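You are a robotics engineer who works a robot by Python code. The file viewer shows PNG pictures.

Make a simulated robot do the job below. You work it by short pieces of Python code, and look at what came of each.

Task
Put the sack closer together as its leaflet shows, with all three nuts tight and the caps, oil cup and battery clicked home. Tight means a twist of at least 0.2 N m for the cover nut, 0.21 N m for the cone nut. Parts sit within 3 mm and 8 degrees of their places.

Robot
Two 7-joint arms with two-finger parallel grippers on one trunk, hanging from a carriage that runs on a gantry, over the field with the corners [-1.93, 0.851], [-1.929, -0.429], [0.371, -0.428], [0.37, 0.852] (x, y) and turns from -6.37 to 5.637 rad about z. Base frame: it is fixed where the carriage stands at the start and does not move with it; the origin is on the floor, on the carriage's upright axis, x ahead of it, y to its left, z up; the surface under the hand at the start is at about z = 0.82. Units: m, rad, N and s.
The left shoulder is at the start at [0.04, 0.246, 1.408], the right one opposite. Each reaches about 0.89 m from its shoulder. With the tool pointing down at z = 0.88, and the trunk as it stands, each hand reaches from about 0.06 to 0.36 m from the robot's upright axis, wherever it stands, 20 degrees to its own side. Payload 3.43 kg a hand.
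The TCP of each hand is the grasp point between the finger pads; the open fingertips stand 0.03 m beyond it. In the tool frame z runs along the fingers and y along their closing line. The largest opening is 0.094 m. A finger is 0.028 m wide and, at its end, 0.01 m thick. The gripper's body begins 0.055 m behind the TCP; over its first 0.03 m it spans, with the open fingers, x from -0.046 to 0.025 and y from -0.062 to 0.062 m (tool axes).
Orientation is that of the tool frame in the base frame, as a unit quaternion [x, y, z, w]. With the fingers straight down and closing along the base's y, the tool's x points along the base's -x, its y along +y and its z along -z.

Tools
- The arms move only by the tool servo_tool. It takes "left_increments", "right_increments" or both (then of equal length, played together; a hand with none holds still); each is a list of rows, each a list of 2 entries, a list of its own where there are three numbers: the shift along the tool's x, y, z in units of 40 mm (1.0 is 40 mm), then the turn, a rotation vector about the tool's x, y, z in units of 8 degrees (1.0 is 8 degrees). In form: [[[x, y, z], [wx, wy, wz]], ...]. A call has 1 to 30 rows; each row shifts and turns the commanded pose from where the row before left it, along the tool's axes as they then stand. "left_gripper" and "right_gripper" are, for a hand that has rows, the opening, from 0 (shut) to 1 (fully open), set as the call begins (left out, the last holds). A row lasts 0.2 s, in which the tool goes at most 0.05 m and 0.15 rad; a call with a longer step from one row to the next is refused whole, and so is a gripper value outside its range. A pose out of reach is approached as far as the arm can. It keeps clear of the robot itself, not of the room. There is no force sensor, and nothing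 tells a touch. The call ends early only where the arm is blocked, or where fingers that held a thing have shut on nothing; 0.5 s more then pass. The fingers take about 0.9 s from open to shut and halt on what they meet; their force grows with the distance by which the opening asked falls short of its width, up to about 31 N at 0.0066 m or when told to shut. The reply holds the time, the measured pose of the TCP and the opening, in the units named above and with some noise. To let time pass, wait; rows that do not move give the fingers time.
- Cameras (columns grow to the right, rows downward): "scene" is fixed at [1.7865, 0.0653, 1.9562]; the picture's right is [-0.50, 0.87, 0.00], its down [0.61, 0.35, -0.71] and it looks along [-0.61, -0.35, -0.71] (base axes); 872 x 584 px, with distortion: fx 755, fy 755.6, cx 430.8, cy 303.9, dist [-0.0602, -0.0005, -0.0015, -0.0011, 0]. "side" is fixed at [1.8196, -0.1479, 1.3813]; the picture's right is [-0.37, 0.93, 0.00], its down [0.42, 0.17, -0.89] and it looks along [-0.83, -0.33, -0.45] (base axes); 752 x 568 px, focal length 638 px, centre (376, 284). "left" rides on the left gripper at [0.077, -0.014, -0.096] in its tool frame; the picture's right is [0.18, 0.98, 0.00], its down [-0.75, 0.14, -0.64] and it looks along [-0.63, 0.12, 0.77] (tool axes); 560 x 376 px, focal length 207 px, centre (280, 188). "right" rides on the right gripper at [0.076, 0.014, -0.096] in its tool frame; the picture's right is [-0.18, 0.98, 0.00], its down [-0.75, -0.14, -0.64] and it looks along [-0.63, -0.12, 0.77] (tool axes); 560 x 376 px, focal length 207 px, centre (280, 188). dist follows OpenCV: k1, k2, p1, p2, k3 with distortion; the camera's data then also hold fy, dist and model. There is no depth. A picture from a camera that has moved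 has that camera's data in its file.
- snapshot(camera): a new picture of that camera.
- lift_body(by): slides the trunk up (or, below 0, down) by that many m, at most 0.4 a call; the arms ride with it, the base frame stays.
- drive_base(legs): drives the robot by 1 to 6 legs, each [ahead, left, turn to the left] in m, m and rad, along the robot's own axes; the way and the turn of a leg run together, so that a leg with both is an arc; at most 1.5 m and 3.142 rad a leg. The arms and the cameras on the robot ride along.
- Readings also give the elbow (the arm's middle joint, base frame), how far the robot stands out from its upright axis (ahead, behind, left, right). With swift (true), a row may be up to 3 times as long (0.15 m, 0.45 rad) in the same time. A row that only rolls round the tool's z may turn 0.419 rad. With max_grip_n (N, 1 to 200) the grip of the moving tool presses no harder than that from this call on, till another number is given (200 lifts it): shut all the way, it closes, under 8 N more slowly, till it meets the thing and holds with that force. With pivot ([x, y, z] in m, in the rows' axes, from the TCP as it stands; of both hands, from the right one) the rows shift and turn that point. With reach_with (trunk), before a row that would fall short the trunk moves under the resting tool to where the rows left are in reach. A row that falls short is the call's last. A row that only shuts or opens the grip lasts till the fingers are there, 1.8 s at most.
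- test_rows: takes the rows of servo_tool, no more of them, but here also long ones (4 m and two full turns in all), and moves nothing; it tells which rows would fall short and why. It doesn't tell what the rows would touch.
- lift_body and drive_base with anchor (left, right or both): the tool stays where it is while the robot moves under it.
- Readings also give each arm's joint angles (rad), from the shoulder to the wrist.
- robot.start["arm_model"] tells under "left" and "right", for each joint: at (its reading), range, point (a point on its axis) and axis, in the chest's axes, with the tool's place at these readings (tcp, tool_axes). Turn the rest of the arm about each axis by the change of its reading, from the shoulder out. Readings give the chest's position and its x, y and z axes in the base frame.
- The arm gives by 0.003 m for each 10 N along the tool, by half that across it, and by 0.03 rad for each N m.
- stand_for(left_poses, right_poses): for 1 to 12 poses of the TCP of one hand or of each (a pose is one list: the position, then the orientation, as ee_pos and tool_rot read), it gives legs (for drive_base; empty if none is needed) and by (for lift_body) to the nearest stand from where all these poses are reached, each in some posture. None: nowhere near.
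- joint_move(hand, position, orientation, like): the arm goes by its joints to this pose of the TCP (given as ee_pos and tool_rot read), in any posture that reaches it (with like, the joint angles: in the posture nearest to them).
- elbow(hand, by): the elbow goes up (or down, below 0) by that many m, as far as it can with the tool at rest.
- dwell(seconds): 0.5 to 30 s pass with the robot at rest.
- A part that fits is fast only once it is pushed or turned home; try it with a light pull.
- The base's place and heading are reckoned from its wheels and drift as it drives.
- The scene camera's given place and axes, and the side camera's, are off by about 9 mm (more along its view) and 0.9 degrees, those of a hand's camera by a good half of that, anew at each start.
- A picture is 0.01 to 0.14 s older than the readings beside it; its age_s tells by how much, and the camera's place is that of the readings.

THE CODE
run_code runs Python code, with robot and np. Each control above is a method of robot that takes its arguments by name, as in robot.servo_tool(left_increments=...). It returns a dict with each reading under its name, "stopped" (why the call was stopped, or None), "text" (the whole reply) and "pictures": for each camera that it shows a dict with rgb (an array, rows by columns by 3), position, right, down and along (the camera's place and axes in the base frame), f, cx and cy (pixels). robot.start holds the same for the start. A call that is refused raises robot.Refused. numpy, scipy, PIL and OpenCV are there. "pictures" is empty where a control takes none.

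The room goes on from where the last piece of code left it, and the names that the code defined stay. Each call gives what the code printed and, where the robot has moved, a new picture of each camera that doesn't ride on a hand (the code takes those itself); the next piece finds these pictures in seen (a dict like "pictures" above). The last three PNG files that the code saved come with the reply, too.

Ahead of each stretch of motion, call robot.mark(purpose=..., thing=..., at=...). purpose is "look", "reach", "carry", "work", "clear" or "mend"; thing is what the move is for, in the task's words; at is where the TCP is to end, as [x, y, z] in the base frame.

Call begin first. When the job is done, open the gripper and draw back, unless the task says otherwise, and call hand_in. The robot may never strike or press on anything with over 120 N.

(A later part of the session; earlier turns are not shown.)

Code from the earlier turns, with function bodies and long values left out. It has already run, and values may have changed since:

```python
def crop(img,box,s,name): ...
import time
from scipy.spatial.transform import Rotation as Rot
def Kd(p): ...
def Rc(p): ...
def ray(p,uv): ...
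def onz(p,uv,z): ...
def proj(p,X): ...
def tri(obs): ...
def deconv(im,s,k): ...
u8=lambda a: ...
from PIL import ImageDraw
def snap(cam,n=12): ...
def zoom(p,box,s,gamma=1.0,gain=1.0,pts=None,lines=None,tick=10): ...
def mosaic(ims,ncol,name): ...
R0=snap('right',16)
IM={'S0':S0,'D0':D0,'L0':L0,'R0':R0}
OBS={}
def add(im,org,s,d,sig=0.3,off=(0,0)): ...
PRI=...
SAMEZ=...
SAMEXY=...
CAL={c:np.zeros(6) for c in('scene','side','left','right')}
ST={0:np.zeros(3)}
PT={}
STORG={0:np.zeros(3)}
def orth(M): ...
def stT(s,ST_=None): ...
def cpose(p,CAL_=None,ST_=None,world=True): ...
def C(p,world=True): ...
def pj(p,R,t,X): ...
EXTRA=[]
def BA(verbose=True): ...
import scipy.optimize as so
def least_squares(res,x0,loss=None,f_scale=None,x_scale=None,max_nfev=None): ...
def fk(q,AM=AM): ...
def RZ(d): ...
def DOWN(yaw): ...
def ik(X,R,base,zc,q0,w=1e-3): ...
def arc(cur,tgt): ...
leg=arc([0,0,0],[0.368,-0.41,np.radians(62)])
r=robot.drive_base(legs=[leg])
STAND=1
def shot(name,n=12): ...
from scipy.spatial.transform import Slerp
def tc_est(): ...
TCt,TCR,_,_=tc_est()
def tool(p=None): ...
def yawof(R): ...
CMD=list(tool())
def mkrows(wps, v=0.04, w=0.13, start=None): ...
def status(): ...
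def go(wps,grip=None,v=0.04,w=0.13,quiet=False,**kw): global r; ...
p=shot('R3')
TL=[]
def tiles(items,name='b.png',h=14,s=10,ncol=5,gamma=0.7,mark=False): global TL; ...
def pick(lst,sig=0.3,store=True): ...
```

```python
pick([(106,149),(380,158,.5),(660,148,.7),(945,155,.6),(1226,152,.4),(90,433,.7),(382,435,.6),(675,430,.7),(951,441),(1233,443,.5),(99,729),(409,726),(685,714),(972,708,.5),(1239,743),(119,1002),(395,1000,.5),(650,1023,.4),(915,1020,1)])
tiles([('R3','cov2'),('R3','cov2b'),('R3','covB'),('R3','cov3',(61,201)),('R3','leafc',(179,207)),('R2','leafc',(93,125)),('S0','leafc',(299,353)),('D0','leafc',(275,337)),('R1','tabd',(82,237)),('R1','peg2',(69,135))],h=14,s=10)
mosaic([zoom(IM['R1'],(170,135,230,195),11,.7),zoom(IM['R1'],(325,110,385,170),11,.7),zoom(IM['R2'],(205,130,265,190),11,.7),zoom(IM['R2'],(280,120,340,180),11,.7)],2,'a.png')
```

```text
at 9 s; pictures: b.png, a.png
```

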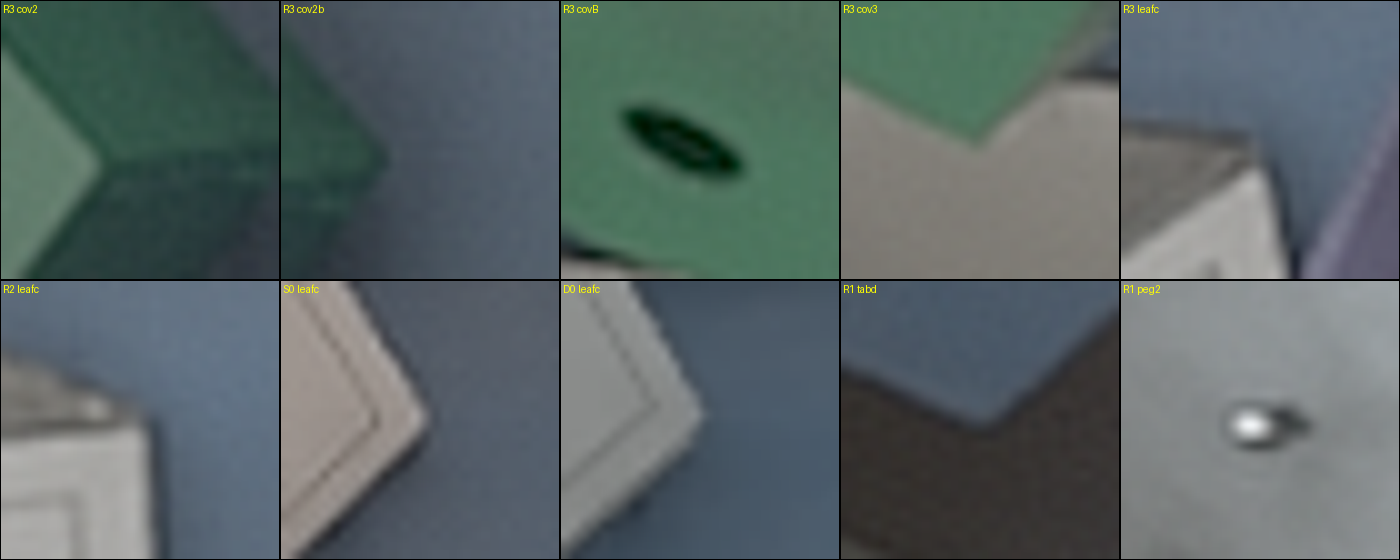

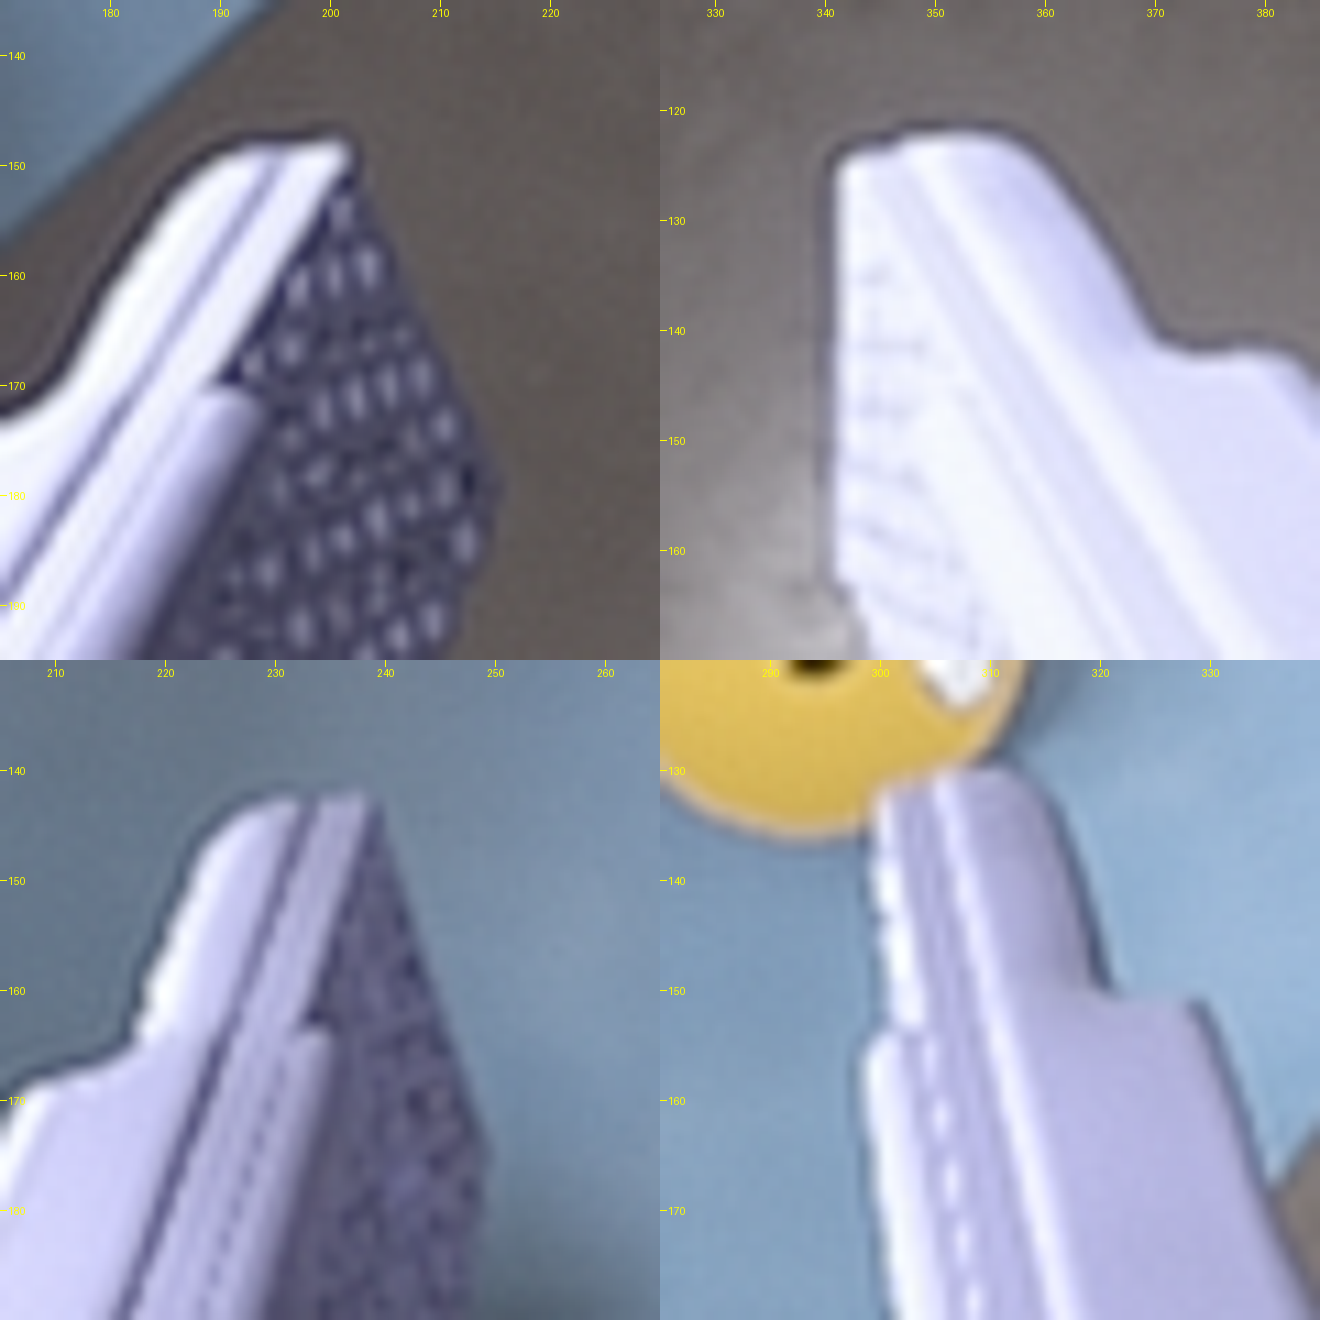

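```python
pick([(107,168,.5),(392,158,.7),(684,143),(976,151,.5),(1260,165,.5),(149,424,.5),(431,420,.5),(706,414,.5)])
add('S0',(260,255),7,{'cov3':(131,431)},sig=.8)
SAMEZ[6].append('cov3')
FO=[(.0941,1,-1,202.0,147.7),(.0941,-1,-1,215.6,179.3),(.0941,1,1,341.0,124.1),(.0941,-1,1,340.9,162.3),(.0399,1,-1,239.4,142.0),(.0399,-1,-1,249.6,175.0),(.0399,1,1,299.1,131.5)]
def camintool(ca=None):
    c=(ca or CAL)['right'];return TCR@Rot.from_rotvec(c[3:]).as_matrix(),TCt+TCR@c[:3]
def fres(ca,st,X):
    a,d,zt=X('fing');R,t=camintool(ca)
    return (pj(R0,R,t,np.array([[sx*a,sy*(g/2+d),zt] for g,sx,sy,_,_ in FO]))-np.array([f[3:] for f in FO]))/.4
PRI['fing']=([.014,0,.03],np.array([.0007,.002,.0007]));PT['fing']=np.array([.014,0,.03]);EXTRA[:]=[fres]
TCt,TCR,a,b=tc_est();print(TCt,a,b)
def BA(show=(),only=None):
    names=sorted({k for _,k in OBS}|set(PRI)); cams=list(CAL); sts=sorted({IM[i]['stand'] for i,_ in OBS}-{0})
    for n in names:
        if n not in PT:
            o=[(C(IM[i]),uv) for (i,k),(uv,s) in OBS.items() if k==n]
            PT[n]=tri(o)[0] if len(o)>1 else onz(*o[0],0.85)
    x0=np.concatenate([CAL[c] for c in cams]+[ST.get(s,np.zeros(3)) for s in sts]+[PT[n] for n in names])
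    idx={n:i for i,n in enumerate(names)}; by={}
    for (i,k),(uv,s) in OBS.items(): by.setdefault(i,[]).append((idx[k],uv,s))
    by={i:(np.array([a[0] for a in l]),np.array([a[1] for a in l]),np.array([a[2] for a in l])) for i,l in by.items()}
    n0=24+3*len(sts)
    def un(x): return {c:x[6*i:6*i+6] for i,c in enumerate(cams)},{0:np.zeros(3),**{s:x[24+3*i:27+3*i] for i,s in enumerate(sts)}},x[n0:].reshape(-1,3)
    def res(x):
        ca,st,X=un(x); r=[]
        for i,(ii,uv,s) in by.items(): r.append(((pj(IM[i],*cpose(IM[i],ca,st),X[ii])-uv)/s[:,None]).ravel())
        for c in cams:
            f=1 if c in('scene','side') else .55
            r.append(ca[c]/(f*np.array([.007,.007,.012,.011,.011,.011])))
        for s in sts: r.append(st[s]/np.array([.01,.01,.015]))
        for n,(v,s) in PRI.items(): r.append((X[idx[n]]-v)/s)
        for g in SAMEZ:
            z=X[[idx[n] for n in g if n in idx],2]; r.append((z-z.mean())/.0001)
        for a,b in SAMEXY: r.append((X[idx[a],:2]-X[idx[b],:2])/.0001)
        for f in EXTRA: r.append(np.ravel(f(ca,st,lambda n:X[idx[n]])))
        r.append((x[n0:]-x0[n0:])/1.)
        return np.concatenate(r)
    o=so.least_squares(res,x0,method='lm',x_scale='jac')
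    ca,st,X=un(o.x); CAL.update(ca);ST.update(st)
    for n in names: PT[n]=X[idx[n]].copy()
    sd=np.sqrt(np.diag(np.linalg.inv(o.jac.T@o.jac)))
    print('chi2',2*o.cost,'dof',len(o.fun)-len(x0)-3*len(names))
    for i,c in enumerate(cams): print(c,(CAL[c]*1e3).round(2),'sd',(sd[6*i:6*i+6]*1e3).round(1))
    for s in sts: print('stand',s,(ST[s]*1e3).round(2))
    for i,(ii,uv,s) in by.items():
        e=pj(IM[i],*cpose(IM[i]),X[ii])-uv
        if only is None or i in only: print(i,'rms',np.sqrt((e**2).mean()).round(2),'mean',e.mean(0).round(2),[(names[j],a.round(1).tolist()) for j,a,ss in zip(ii,e,s) if np.abs(a).max()>2*ss])
    for n in (names if show=='all' else show): print(n,PT[n],(sd[n0+3*idx[n]:n0+3*idx[n]+3]*1e3).round(1))
BA('all');print(fres(CAL,ST,lambda n:PT[n])*.4,camintool()[1])
```

```text
[ 0.0768  0.015  -0.0969] [[ 0.0768  0.0145 -0.0979]
 [ 0.0763  0.0147 -0.0955]
 [ 0.0763  0.0159 -0.0959]
 [ 0.0778  0.0149 -0.0984]] [[-0.0012 -0.0002 -0.0009]
 [ 0.0017  0.0002 -0.0025]
 [-0.0004  0.0002  0.0044]
 [-0.0002 -0.0003 -0.0011]]
chi2 134.3083106543238 dof 191
scene [-6.76  8.45 -2.42 12.16 16.58 -4.05] sd [4.1 4.  4.1 2.4 2.2 2.1]
side [-1.96  1.76 -4.09 -1.66  0.82  2.9 ] sd [3.4 2.4 3.6 1.7 2.3 1.6]
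left [ -4.86   2.12 -11.48  12.39   0.88   0.09] sd [1.5 1.9 2.2 3.  3.1 3.1]
right [ 4.33  2.97  1.56  9.31  2.56 -5.61] sd [0.3 0.5 0.9 2.  1.7 1.2]
stand 1 [-4.27 -2.01  4.3 ]
S0 rms 0.21 mean [0.02 0.01] [('tray_o1', [0.0, -0.6])]
D0 rms 0.18 mean [-0.    0.03] []
L0 rms 0.19 mean [ 0.01 -0.  ] []
R0 rms 0.14 mean [0.05 0.  ] []
R1 rms 0.29 mean [ 0.13 -0.19] []
R2 rms 0.34 mean [-0.31  0.19] []
R3 rms 0.28 mean [0.11 0.05] []
barA [ 0.9213 -0.5607  0.8268] [2.  1.3 1.1]
barB [ 0.9719 -0.5451  0.8268] [2.1 1.4 1.1]
barpin [ 0.9464 -0.5529  0.8427] [2.1 1.4 1.1]
bat1 [ 0.6901 -0.701   0.8638] [2.2 1.3 1.2]
bat1b [ 0.6899 -0.701   0.8211] [2.  1.3 1.1]
bat2 [ 0.6498 -0.6833  0.8638] [2.1 1.3 1.2]
bat3 [ 0.6818 -0.6204  0.8638] [2.  1.2 1.2]
bat3b [ 0.6814 -0.6212  0.8211] [1.9 1.1 1.1]
bat4 [ 0.7205 -0.6386  0.8638] [1.9 1.1 1.2]
bat4b [ 0.7205 -0.6386  0.8211] [1.9 1.1 1.1]
blue [ 0.8078 -0.5685  0.8309] [1.8 1.2 1.2]
cone [ 0.6511 -0.4835  0.9049] [2.6 1.2 1.7]
cov1 [ 0.7993 -0.6755  0.859 ] [2.1 1.3 1. ]
cov2 [ 0.8741 -0.5975  0.859 ] [1.9 1.2 1. ]
cov2b [ 0.8741 -0.5976  0.8211] [1.9 1.2 1.1]
cov3 [ 1.0022 -0.7189  0.859 ] [2.4 1.7 1. ]
covA [ 0.8234 -0.6737  0.859 ] [2.1 1.4 1. ]
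covB [ 0.9779 -0.7206  0.859 ] [2.3 1.5 1. ]
crank [ 0.9141 -0.4082  0.8272] [1.9 1.3 1. ]
crankpin [ 0.9057 -0.3951  0.8429] [1.9 1.3 1.1]
fL+ [0.3948 0.0058 0.9886] [1.9 1.3 1.5]
fL- [ 0.395  -0.0989  0.9882] [1.9 1.3 1.5]
fR+ [ 0.3349 -0.3248  1.0528] [1.9 1.3 1.5]
fR- [ 0.3351 -0.4295  1.0526] [1.9 1.4 1.5]
fing [0.014  0.0004 0.0305] [0.1 0.2 0.6]
grey [ 0.6169 -0.3883  0.8328] [1.3 0.8 1.1]
gtab [ 0.418  -0.3102  0.8211] [0.9 0.7 1.3]
leafc [ 1.0371 -0.6435  0.8238] [2.4 1.6 1.2]
nut1 [ 0.5845 -0.6153  0.8348] [1.8 1.1 1.3]
nut2 [ 0.5739 -0.4834  0.8348] [1.3 0.9 1.3]
oil [ 0.6663 -0.4189  0.8469] [1.4 0.9 1.1]
oilsock [ 1.0962 -0.3961  0.8775] [2.2 1.7 1.1]
red [ 0.8022 -0.4429  0.8315] [1.8 1.1 1.1]
rodB [ 0.6619 -0.3627  0.828 ] [1.4 0.9 1.1]
rodS [ 0.7491 -0.3693  0.828 ] [1.6 1.  1.1]
shaft [ 1.2106 -0.4945  0.8755] [2.4 1.9 1.3]
spin [ 1.2054 -0.3609  0.9311] [2.4 1.9 1.2]
spinb [ 1.2054 -0.3609  0.8383] [2.4 1.9 1.3]
stud1 [ 1.0978 -0.4704  0.9199] [2.2 1.7 1.1]
stud1b [ 1.0978 -0.4704  0.8688] [2.2 1.7 1.1]
stud2 [ 1.2578 -0.4918  0.9199] [2.5 2.  1.1]
stud2b [ 1.2578 -0.4918  0.8687] [2.5 2.  1.1]
tabc [ 0.4576 -0.3099  0.8211] [1.  0.7 1.1]
tray_b1 [ 1.3986 -0.4532  0.8211] [2.8 2.4 1.1]
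tray_b2 [ 1.3535 -0.4232  0.8211] [2.7 2.2 1.1]
tray_o1 [ 1.3986 -0.4532  0.8496] [2.8 2.4 1.1]
tray_o2 [ 1.3535 -0.4232  0.8496] [2.7 2.2 1.1]
tray_o3 [ 1.3518 -0.5209  0.8496] [2.8 2.3 1.1]
ynut [ 0.7989 -0.3684  0.8325] [1.8 1.1 1.1]
[[-0.722   0.3918]
 [ 0.7221  0.6558]
 [ 0.0573  0.3236]
 [-0.0509 -0.9374]
 [-0.4406 -0.2886]
 [ 0.5105 -0.0892]
 [-0.217   0.0648]] [ 0.0728  0.0187 -0.0976]
at 9 s; pictures: none, as the robot has not moved
```

```python
def toolW(p=None):
    t,R=tool(p);A,b=stT(p['stand'] if p is not None and 'stand' in p else STAND);return A@t+b,A@R
def goW(wps,**kw):
    A,b=stT(STAND);CMD[0],CMD[1]=tool()
    go([(A.T@(np.array(x,float)-b),A.T@(DOWN(R) if np.isscalar(R) else R)) for x,R in wps],**kw)
def rel(d,dyaw=0,**kw):
    A,b=stT(STAND);go([(CMD[0]+A.T@np.array(d,float),RZ(dyaw)@CMD[1])],**kw)
def grip(w,N=None):
    global r
    kw={} if N is None else dict(max_grip_n=N)
    r=robot.servo_tool(right_increments=[[[0,0,0],[0,0,0]]],right_gripper=float(w/0.094),**kw);status()
def ang(v): return np.degrees(np.arctan2(v[1],v[0]))%360
c=(PT['barA']+PT['barB'])/2;yb=ang(PT['barA']-PT['barB']);print(c,yb)
goW([((c[0],c[1],0.8527),yb)],v=0.02)
p=shot('R4');print(toolW(p)[0])
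zoom(p,(190,90,370,240),7,.6).save('a.png')
tiles([('R4',k) for k in('barA','barB','barpin','crank','cov2','cov2b','covB','cov3')],mark=True)
```

```text
[ 0.9466 -0.5529  0.8268] 197.14957716101551
t 10.4 tcp [ 0.9518 -0.5539  0.854 ] yaw 197.30 err mm [ 1.55 -0.51  1.32] mrad [-0.7 -1.9  6.8] grip 0.0399 q [0.785, 1.607, -2.002, 1.7, -0.354, -0.096, 2.377] elb [0.9065, -0.6436, 1.3889] chest z 1.4078  
    right joints allow a turn about the tool's z of [0.524, -5.236]
[ 0.9481 -0.5534  0.854 ]
at 10 s; pictures: scene, side, a.png, b.png
```

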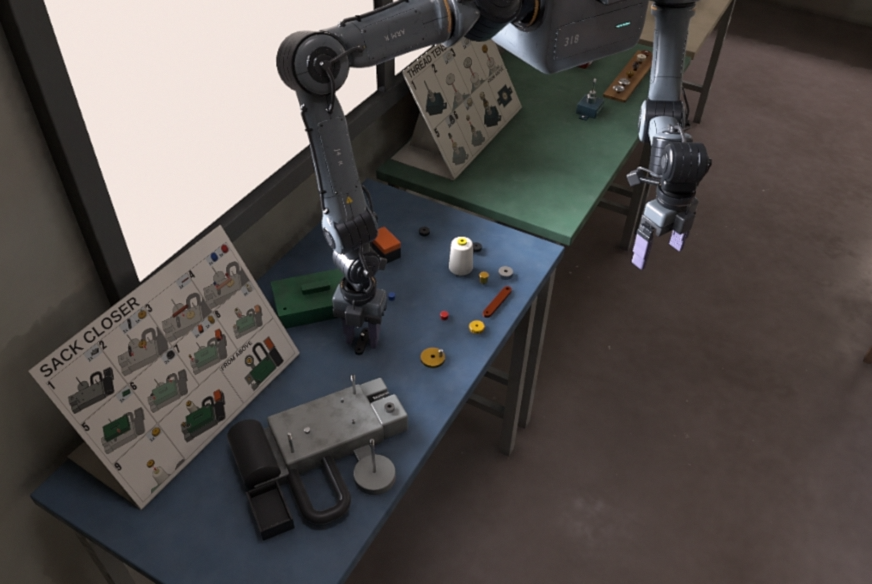

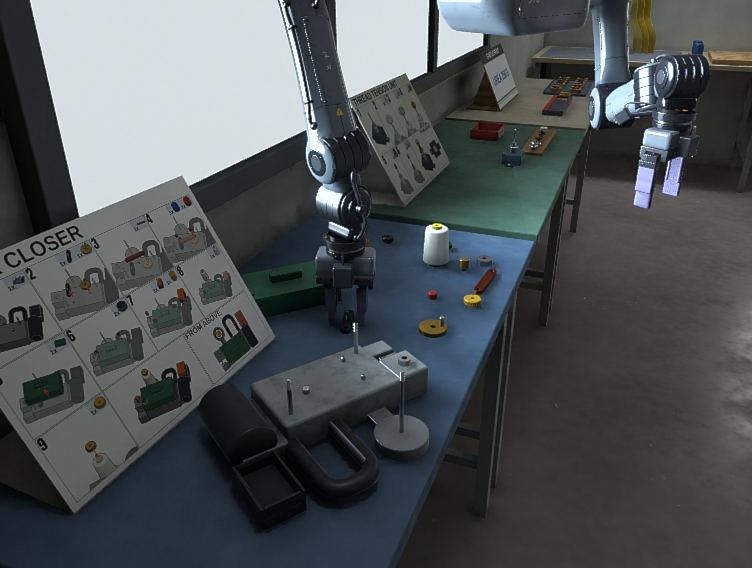

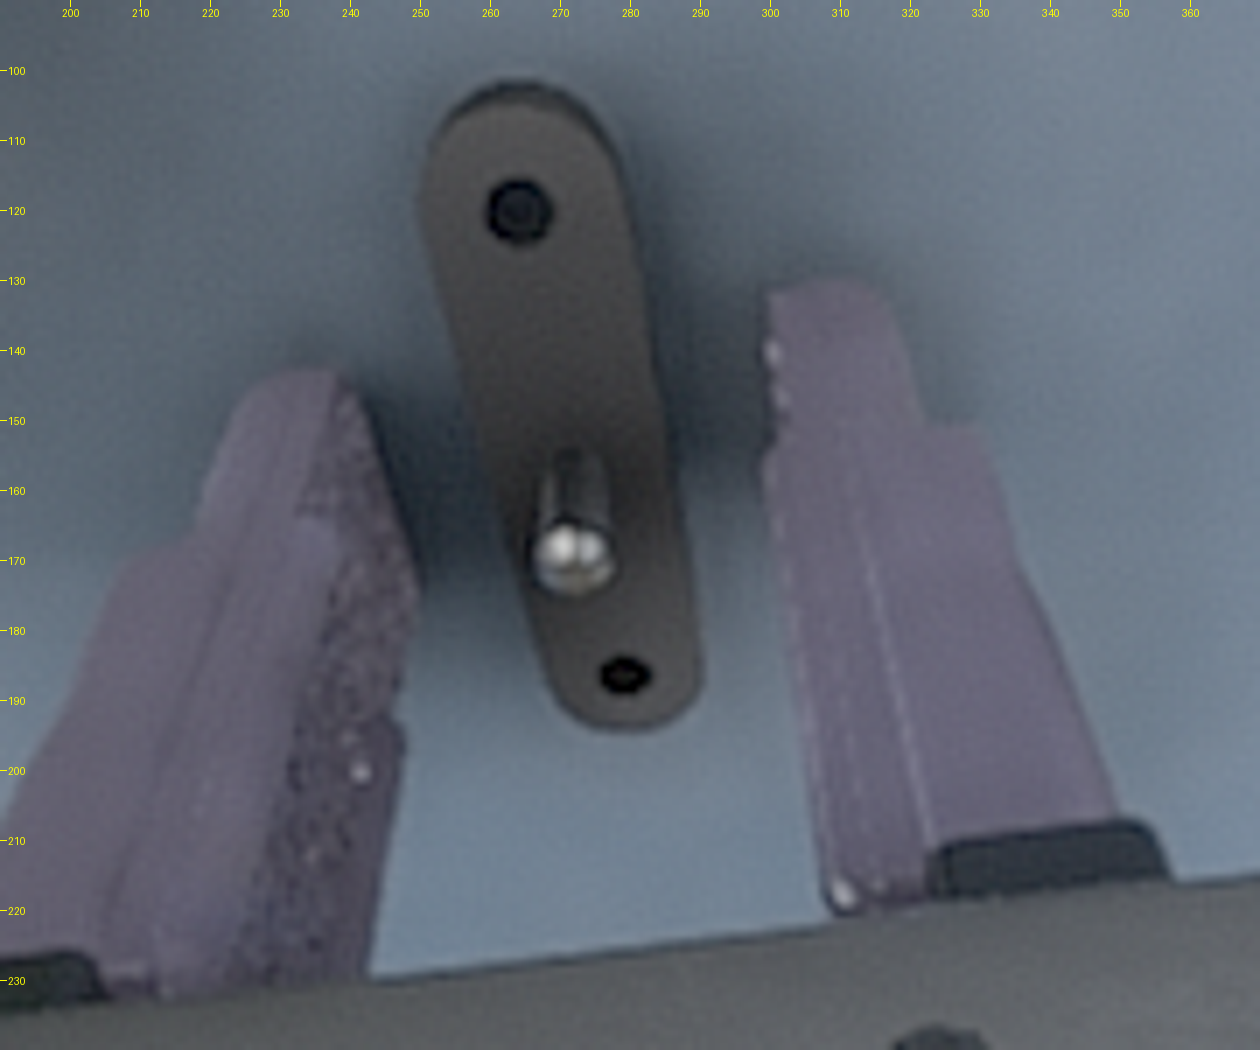

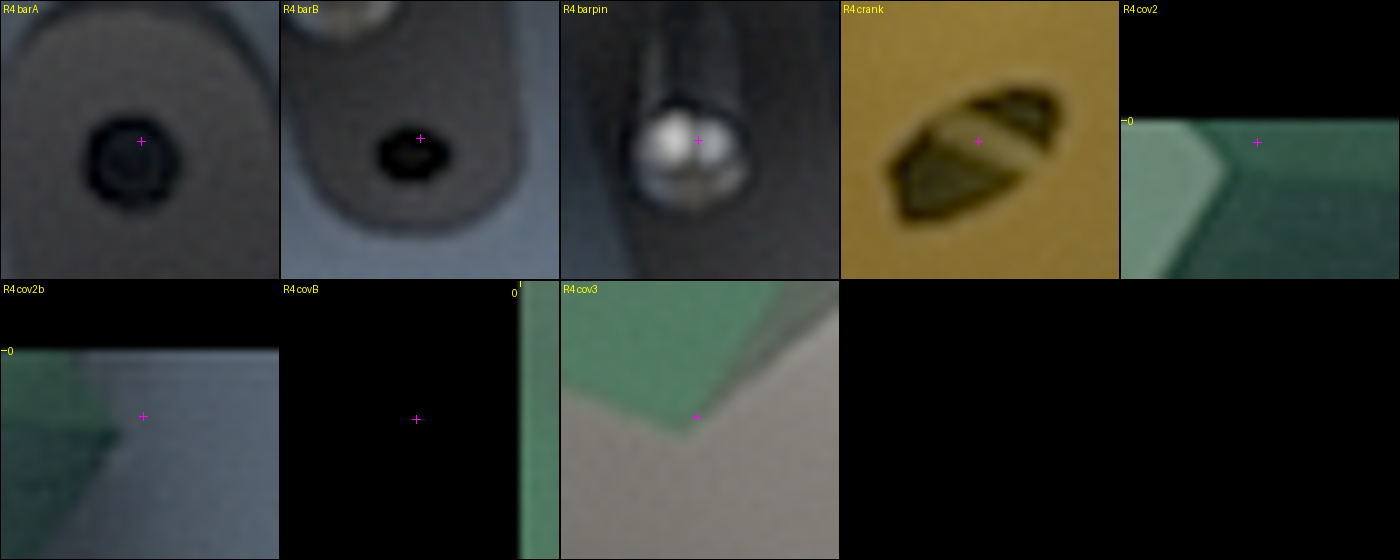

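```python
pick([(132,163),(414,155),(692,160,.5),(975,157,.5),(1228,169,.5),(125,433,.7),(685,438,.5)])
t3,Rr3=tool(IM['R3'])
dT=Rr3.T@(CMD[0]-t3);dR=Rr3.T@CMD[1]
IM['R2']['cmd']=(np.array([0.905,-0.44,0.99]),DOWN(215));IM['R3']['cmd']=(np.array([0.944,-0.551,0.885]),DOWN(197.2))
CMD[0],CMD[1]=IM['R3']['cmd'][0]+DOWN(197.2)@dT,DOWN(197.2)@dR
IM['R4']['cmd']=tuple(CMD)
def resect(i):
    p=IM[i];R,t=cpose(p);o=[(PT[k],uv,s) for (a,k),(uv,s) in OBS.items() if a==i and k in PT]
    X=np.array([a[0] for a in o]);uv=np.array([a[1] for a in o]);s=np.array([a[2] for a in o])
    f=lambda x:np.r_[((pj(p,Rot.from_rotvec(x[3:]).as_matrix()@R,t+x[:3],X)-uv)/s[:,None]).ravel(),x[3:]/.003]
    x=so.least_squares(f,np.zeros(6),x_scale=1e-3);print('  resid',(x.fun[:-3].reshape(-1,2)*s[:,None]).std().round(2));x=x.x
    Rr=Rot.from_rotvec(x[3:]).as_matrix()@R;a,b=camintool();Rt=Rr@a.T;tt=t+x[:3]-Rt@b;A,bb=stT(p['stand']);return A.T@(tt-bb),A.T@Rt
for i in('R2','R3','R4'):
    p=IM[i];rd=p['rd'];c,Rcmd=p['cmd'];print(i,c,rd['right_tool_rot'],rd['chest position'],rd['robot x, y, heading'])
    B=RZ(np.degrees(1.088));q=fk(rd['right_joint angles'])
    for nm,(t,R) in dict(cam=tool(p),ee=(np.array(rd['right_ee_pos']),Rot.from_quat(rd['right_tool_rot']).as_matrix()),fk=(B@q[0]+rd['chest position'],B@q[1]),vis=resect(i)).items():
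        print('  ',nm,((t-c)*1e3).round(2),(Rot.from_matrix(R@Rcmd.T).as_rotvec()*1e3).round(1))
```

```text
R2 [ 0.905 -0.44   0.99 ] [-0.304, 0.953, 0.0, 0.002] [0.3692, -0.4076, 1.4078] [0.3709, -0.4075, 1.088]
  resid 0.12
   cam [0.57 0.55 0.17] [ 1.4 -3.4  2.3]
   ee [ 0.6 -0.2  1.2] [ 1.2 -3.8  6.7]
   fk [-0.08  0.46  0.25] [ 2.4 -2.4  4.1]
   vis [0.61 0.45 0.81] [ 1.  -3.7  2.5]
R3 [ 0.944 -0.551  0.885] [-0.149, 0.989, 0.0, 0.001] [0.3691, -0.4076, 1.4078] [0.3709, -0.4075, 1.088]
  resid 0.26
   cam [-1.4  -0.28  0.15] [ 0.6 -2.2 -0. ]
   ee [-0.5  0.  -1.3] [ 0.3 -2.  -1.1]
   fk [-1.38  0.28 -0.17] [ 2.7 -1.8 -1.4]
   vis [-1.38 -0.22  0.09] [ 0.7 -1.6 -0.4]
R4 [ 0.9515 -0.5531  0.8525] [-0.149, 0.989, 0.0, 0.001] [0.3692, -0.4077, 1.4078] [0.3709, -0.4075, 1.088]
  resid 0.2
   cam [ 0.22 -0.77  1.48] [-0.1 -4.1  6.8]
   ee [0.05 2.2  0.26] [ 0.9 -4.1  4. ]
   fk [-1.14  0.1  -0.29] [ 2.  -3.2  6. ]
   vis [-0.57 -0.28  0.34] [ 0.1 -4.8  5.8]
at 10 s; pictures: none, as the robot has not moved
```

```python
FKB=np.array([0.0005,0,0.0003])
def fused(p):
    rd=p['rd'];t,R=tool(p);B=orth(np.array(rd['chest axes']).T);q=fk(rd['right_joint angles'])
    tf=B@q[0]+rd['chest position']+FKB
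    Re=Rot.from_quat(rd['right_tool_rot']).as_matrix()
    e=Rot.from_matrix(R.T@Re).as_rotvec()*.3; e[2]+=.35*Rot.from_matrix(R.T@B@q[1]).as_rotvec()[2]
    p['fkd']=tf-(t+rd['right_ee_pos'])/2
    return .33*t+.33*np.array(rd['right_ee_pos'])+.34*tf,R@Rot.from_rotvec(e).as_matrix()
DP={}
def tpose(p,ST_=None,d=None):
    if 'fu' not in p: p['fu']=fused(p)
    t,R=p['fu'];A,b=stT(p['stand'],ST_)
    if d is None: d=p.get('d',np.zeros(6))
    return A@t+b+d[:3],Rot.from_rotvec(d[3:]).as_matrix()@A@R
def cpose(p,CAL_=None,ST_=None,d=None,world=True):
    if p['cam']=='right':
        t,R=tpose(p,ST_,d);a,b=camintool(CAL_);return R@a,t+R@b
    c=(CAL_ or CAL)[p['cam']]
    if 'R0' not in p: p['R0']=orth(Rc(p))
    return p['R0']@Rot.from_rotvec(c[3:]).as_matrix(),p['position']+p['R0']@c[:3]
DSIG=np.array([.0005,.0005,.0005,.0013,.0013,.002])
from scipy.sparse import lil_matrix
def BA(show=(),only=None):
    names=sorted({k for _,k in OBS}|set(PRI)); cams=list(CAL); sts=sorted({IM[i]['stand'] for i,_ in OBS}-{0})
    for n in names:
        if n not in PT:
            o=[(C(IM[i]),uv) for (i,k),(uv,s) in OBS.items() if k==n]
            PT[n]=tri(o)[0] if len(o)>1 else onz(*o[0],0.87)
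    idx={n:i for i,n in enumerate(names)}; by={}
    for (i,k),(uv,s) in OBS.items(): by.setdefault(i,[]).append((idx[k],uv,s))
    by={i:(np.array([a[0] for a in l]),np.array([a[1] for a in l]),np.array([a[2] for a in l])) for i,l in by.items()}
    hi_=[i for i in by if IM[i]['cam']=='right']
    x0=np.concatenate([CAL[c] for c in cams]+[ST.get(s,np.zeros(3)) for s in sts]+[IM[i].get('d',np.zeros(6)) for i in hi_]+[PT[n] for n in names])
    n1=24+3*len(sts);n0=n1+6*len(hi_)
    def un(x): return {c:x[6*i:6*i+6] for i,c in enumerate(cams)},{0:np.zeros(3),**{s:x[24+3*i:27+3*i] for i,s in enumerate(sts)}},{k:x[n1+6*i:n1+6*i+6] for i,k in enumerate(hi_)},x[n0:].reshape(-1,3)
    def res(x):
        ca,st,dd,X=un(x); r=[]
        for i,(ii,uv,s) in by.items(): r.append(((pj(IM[i],*cpose(IM[i],ca,st,dd.get(i)),X[ii])-uv)/s[:,None]).ravel())
        for c in cams:
            f=1 if c in('scene','side') else .55
            r.append(ca[c]/(f*np.array([.007,.007,.012,.011,.011,.011])))
        for s in sts: r.append(st[s]/np.array([.01,.01,.015]))
        for i in hi_: r.append(dd[i]/DSIG)
        for n,(v,s) in PRI.items(): r.append((X[idx[n]]-v)/s)
        for g in SAMEZ:
            z=X[[idx[n] for n in g if n in idx],2]; r.append((z-z.mean())/.0001)
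        for a,b in SAMEXY: r.append((X[idx[a],:2]-X[idx[b],:2])/.0001)
        for f in EXTRA: r.append(np.ravel(f(ca,st,lambda n:X[idx[n]])))
        r.append((x[n0:]-x0[n0:])/1.)
        return np.concatenate(r)
    x=x0.copy()
    for it in range(4):
        f0=res(x);J=np.empty((len(f0),len(x)))
        for j in range(len(x)):
            y=x.copy();y[j]+=1e-6;J[:,j]=(res(y)-f0)/1e-6
        Hi=np.linalg.inv(J.T@J);dx=-Hi@J.T@f0;x=x+dx
        if np.abs(dx).max()<2e-4:break
    ca,st,dd,X=un(x); CAL.update(ca);ST.update(st)
    for n in names: PT[n]=X[idx[n]].copy()
    for i in hi_: IM[i]['d']=dd[i].copy()
    sd=np.sqrt(np.diag(Hi));f0=res(x)
    print('chi2',(f0@f0).round(1),'dof',len(f0)-len(x0)-3*len(names))
    print('right',(CAL['right']*1e3).round(2),'sd',(sd[18:24]*1e3).round(1),'stands',{s:(ST[s]*1e3).round(1).tolist() for s in sts})
    for i,(ii,uv,s) in by.items():
        e=pj(IM[i],*cpose(IM[i]),X[ii])-uv
        if only is None or i in only: print(i,'rms',np.sqrt((e**2).mean()).round(2),'d',(IM[i].get('d',np.zeros(1))*1e3).round(1),[(names[j],a.round(1).tolist()) for j,a,ss in zip(ii,e,s) if np.abs(a).max()>2*ss])
    for n in (names if show=='all' else show): print(n,PT[n],(sd[n0+3*idx[n]:n0+3*idx[n]+3]*1e3).round(1))
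def rdg(): return {k:v for k,v in r.items() if k not in('pictures','text')}
def shot(name,n=14):
    p=snap('right',n);p['stand']=STAND;p['rd']=rdg();p['cmd']=tuple(CMD);IM[name]=p;return p
def now():
    p=dict(robot.snapshot(camera='right')['pictures']['right']);p['rd']=rdg();p['stand']=STAND;p['cam']='right';p['fu']=fused(p);return p
def status():
    p=now();t,R=p['fu'];e=Rot.from_matrix(R@CMD[1].T).as_rotvec();tw,Rw=tpose(p)
    print('t',r['clock'],'W',tw,'yaw %.2f'%yawof(Rw),'err mm',((t-CMD[0])*1e3).round(1),'mrad',(e*1e3).round(1),'fkd',(p['fkd']*1e3).round(1),'grip',r['right_grip_width'],'\n   q',r['right_joint angles'],'elb',r['right_elbow'],'chest z',r['chest position'][2],'STOP' if r['stopped'] else '',r['stopped'] or '',{k:r[k] for k in r if k not in robot.start})
def cmdW():
    A,b=stT(STAND);return A@CMD[0]+b,A@CMD[1]
def goW(wps,**kw):
    A,b=stT(STAND)
    go([(A.T@(np.array(x,float)-b),A.T@(DOWN(R) if np.isscalar(R) else R)) for x,R in wps],**kw)
t=time.time();BA(['barA','barB','tabc','fing','crank']);print(time.time()-t)
tt,Rt=tpose(IM['R4']);print(tt,[Rt.T@(PT[k]-tt) for k in('barA','barB')])
grip(0,20)
p=shot('R5');zoom(p,(190,90,370,240),7,.6).save('a.png')
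```

```text
chi2 116.4 dof 205
right [ 3.64  2.84  1.43  7.99  7.19 -6.99] sd [0.3 0.5 0.9 2.4 2.  1.6] stands {1: [-4.1, 1.0, 1.5]}
S0 rms 0.2 d [0.] [('tray_o1', [0.0, -0.6])]
D0 rms 0.18 d [0.] []
L0 rms 0.18 d [0.] []
R0 rms 0.11 d [-0.   0.2  0.1  0.2  0.   0.6] []
R1 rms 0.27 d [-0.3 -0.1 -0.2 -0.1  0.8 -0.9] []
R2 rms 0.14 d [ 0.1 -0.1  0.2 -0.3 -0.2 -0.7] []
R3 rms 0.18 d [ 0.1  0.3  0.1  0.3 -0.   0.6] []
R4 rms 0.13 d [ 0.1 -0.1 -0.3 -0.1 -0.2 -0.1] []
barA [ 0.9215 -0.5586  0.8274] [2.2 1.5 1.1]
barB [ 0.9719 -0.5429  0.8273] [2.3 1.6 1.1]
tabc [ 0.4582 -0.3088  0.8212] [1.1 0.8 1.1]
fing [0.0141 0.0004 0.0304] [0.1 0.2 0.6]
crank [ 0.9142 -0.4064  0.8276] [2.1 1.5 1.1]
0.3472325801849365
[ 0.9477 -0.5507  0.8528] [array([0.0274, 0.0003, 0.0254]), array([-0.0254,  0.0002,  0.0255])]
t 11.7 W [ 0.9478 -0.5504  0.8526] yaw 197.22 err mm [0.1 0.8 0.1] mrad [-3.8  2.1  4.1] fkd [0.  0.  0.4] grip 0.0173 
   q [0.787, 1.606, -1.998, 1.695, -0.365, -0.087, 2.381] elb [0.9085, -0.6432, 1.3895] chest z 1.4078   {"right joints allow a turn about the tool's z of": [0.524, -5.236]}
at 12 s; pictures: scene, side, a.png
```

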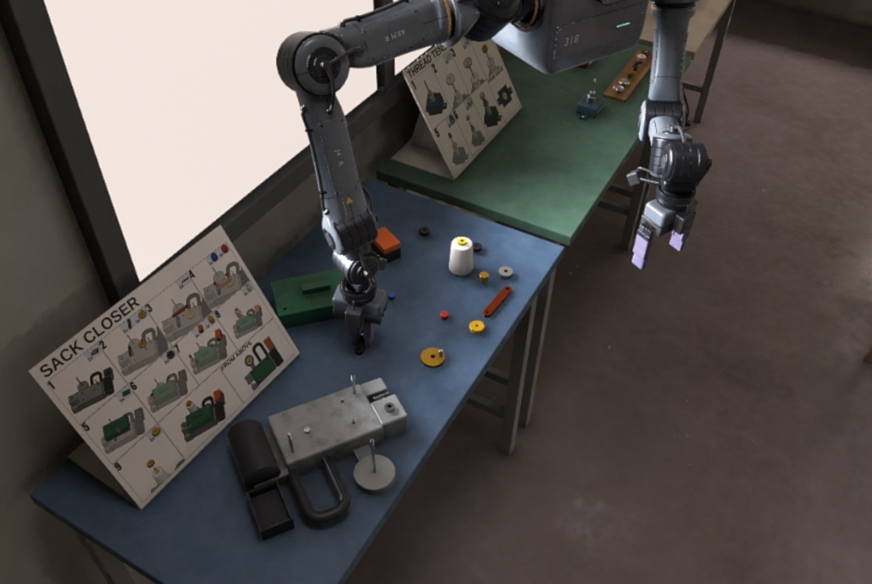

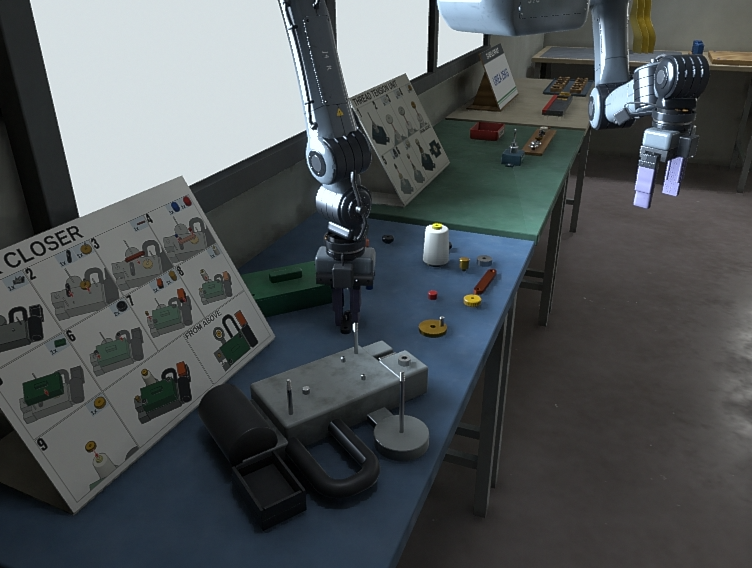

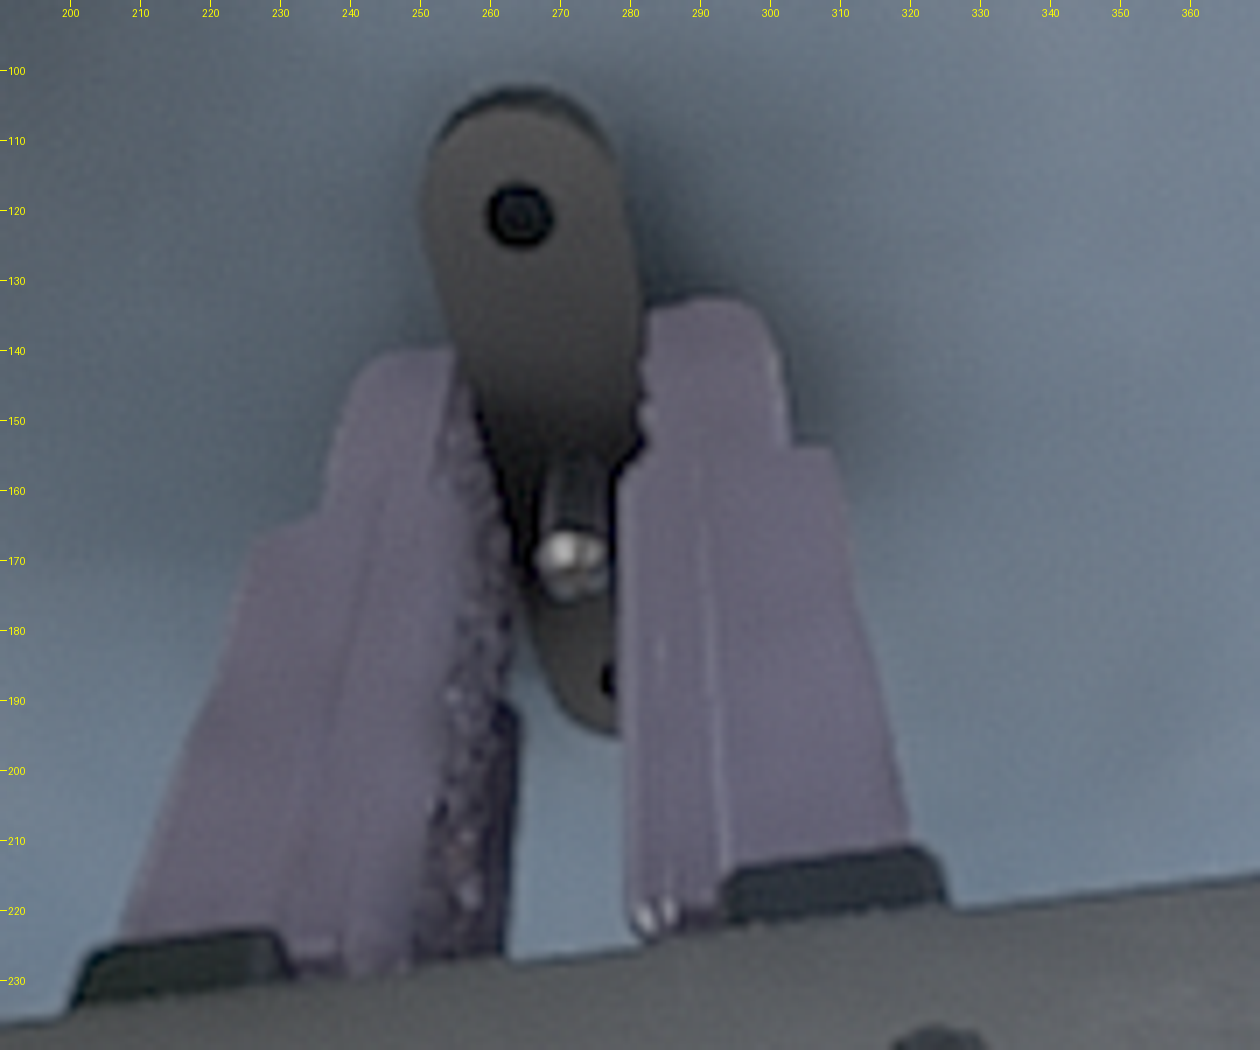

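```python
add('S0',(220,360),7,{'peg1':(855,272),'peg2':(933,421)},sig=.6)
add('D0',(200,310),6,{'peg1':(857,284),'peg2':(978,392)},sig=.4)
OBS[('R1','peg2')]=(np.array([55+13.0,121+14.6]),.6)
SAMEZ.append(['peg1','peg2'])
BA(['peg1','peg2','stud1','stud1b','shaft'],only=[])
c=(PT['peg1']+PT['peg2'])/2;yb=ang(PT['peg1']-PT['peg2']);print(c,yb,np.linalg.norm(PT['peg1']-PT['peg2']))
robot.mark(purpose='carry',thing='black needle bar',at=[c[0],c[1],0.90])
x=cmdW()[0]
goW([((x[0],x[1],0.89),197.2),((1.03,-0.50,0.97),220),((c[0],c[1],0.965),yb)])
p=shot('R6');zoom(p,(0,0,560,376),2.5,tick=20).save('a.png')
tiles([('R6',k) for k in('peg1','peg2','stud1','stud1b','shaft','stud2','stud2b','oilsock','spin','spinb')],mark=True)
```

```text
chi2 118.5 dof 211
right [ 3.63  2.84  1.43  7.99  7.27 -6.97] sd [0.3 0.5 0.9 2.4 2.  1.6] stands {1: [-4.1, 0.9, 1.7]}
peg1 [ 1.1229 -0.4781  0.8747] [2.7 2.  1.3]
peg2 [ 1.1532 -0.4343  0.8747] [2.6 2.  1.3]
stud1 [ 1.0971 -0.4685  0.9197] [2.4 1.8 1.1]
stud1b [ 1.0971 -0.4685  0.8687] [2.4 1.8 1.2]
shaft [ 1.2096 -0.4926  0.8752] [2.7 2.1 1.3]
[ 1.138  -0.4562  0.8747] 235.35709873324635 0.0532680401751969
t 13.9 W [ 1.1378 -0.455   0.966 ] yaw 235.37 err mm [-0.3  1.2  1. ] mrad [-3.2 -0.2  0.1] fkd [ 0.3 -1.4  0.3] grip 0.0173 
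   q [1.023, 1.463, -1.587, 1.155, -1.031, 0.162, 1.433] elb [0.928, -0.5913, 1.371] chest z 1.4076   {"right joints allow a turn about the tool's z of": [1.571, -4.363]}
at 14 s; pictures: scene, side, a.png, b.png
```

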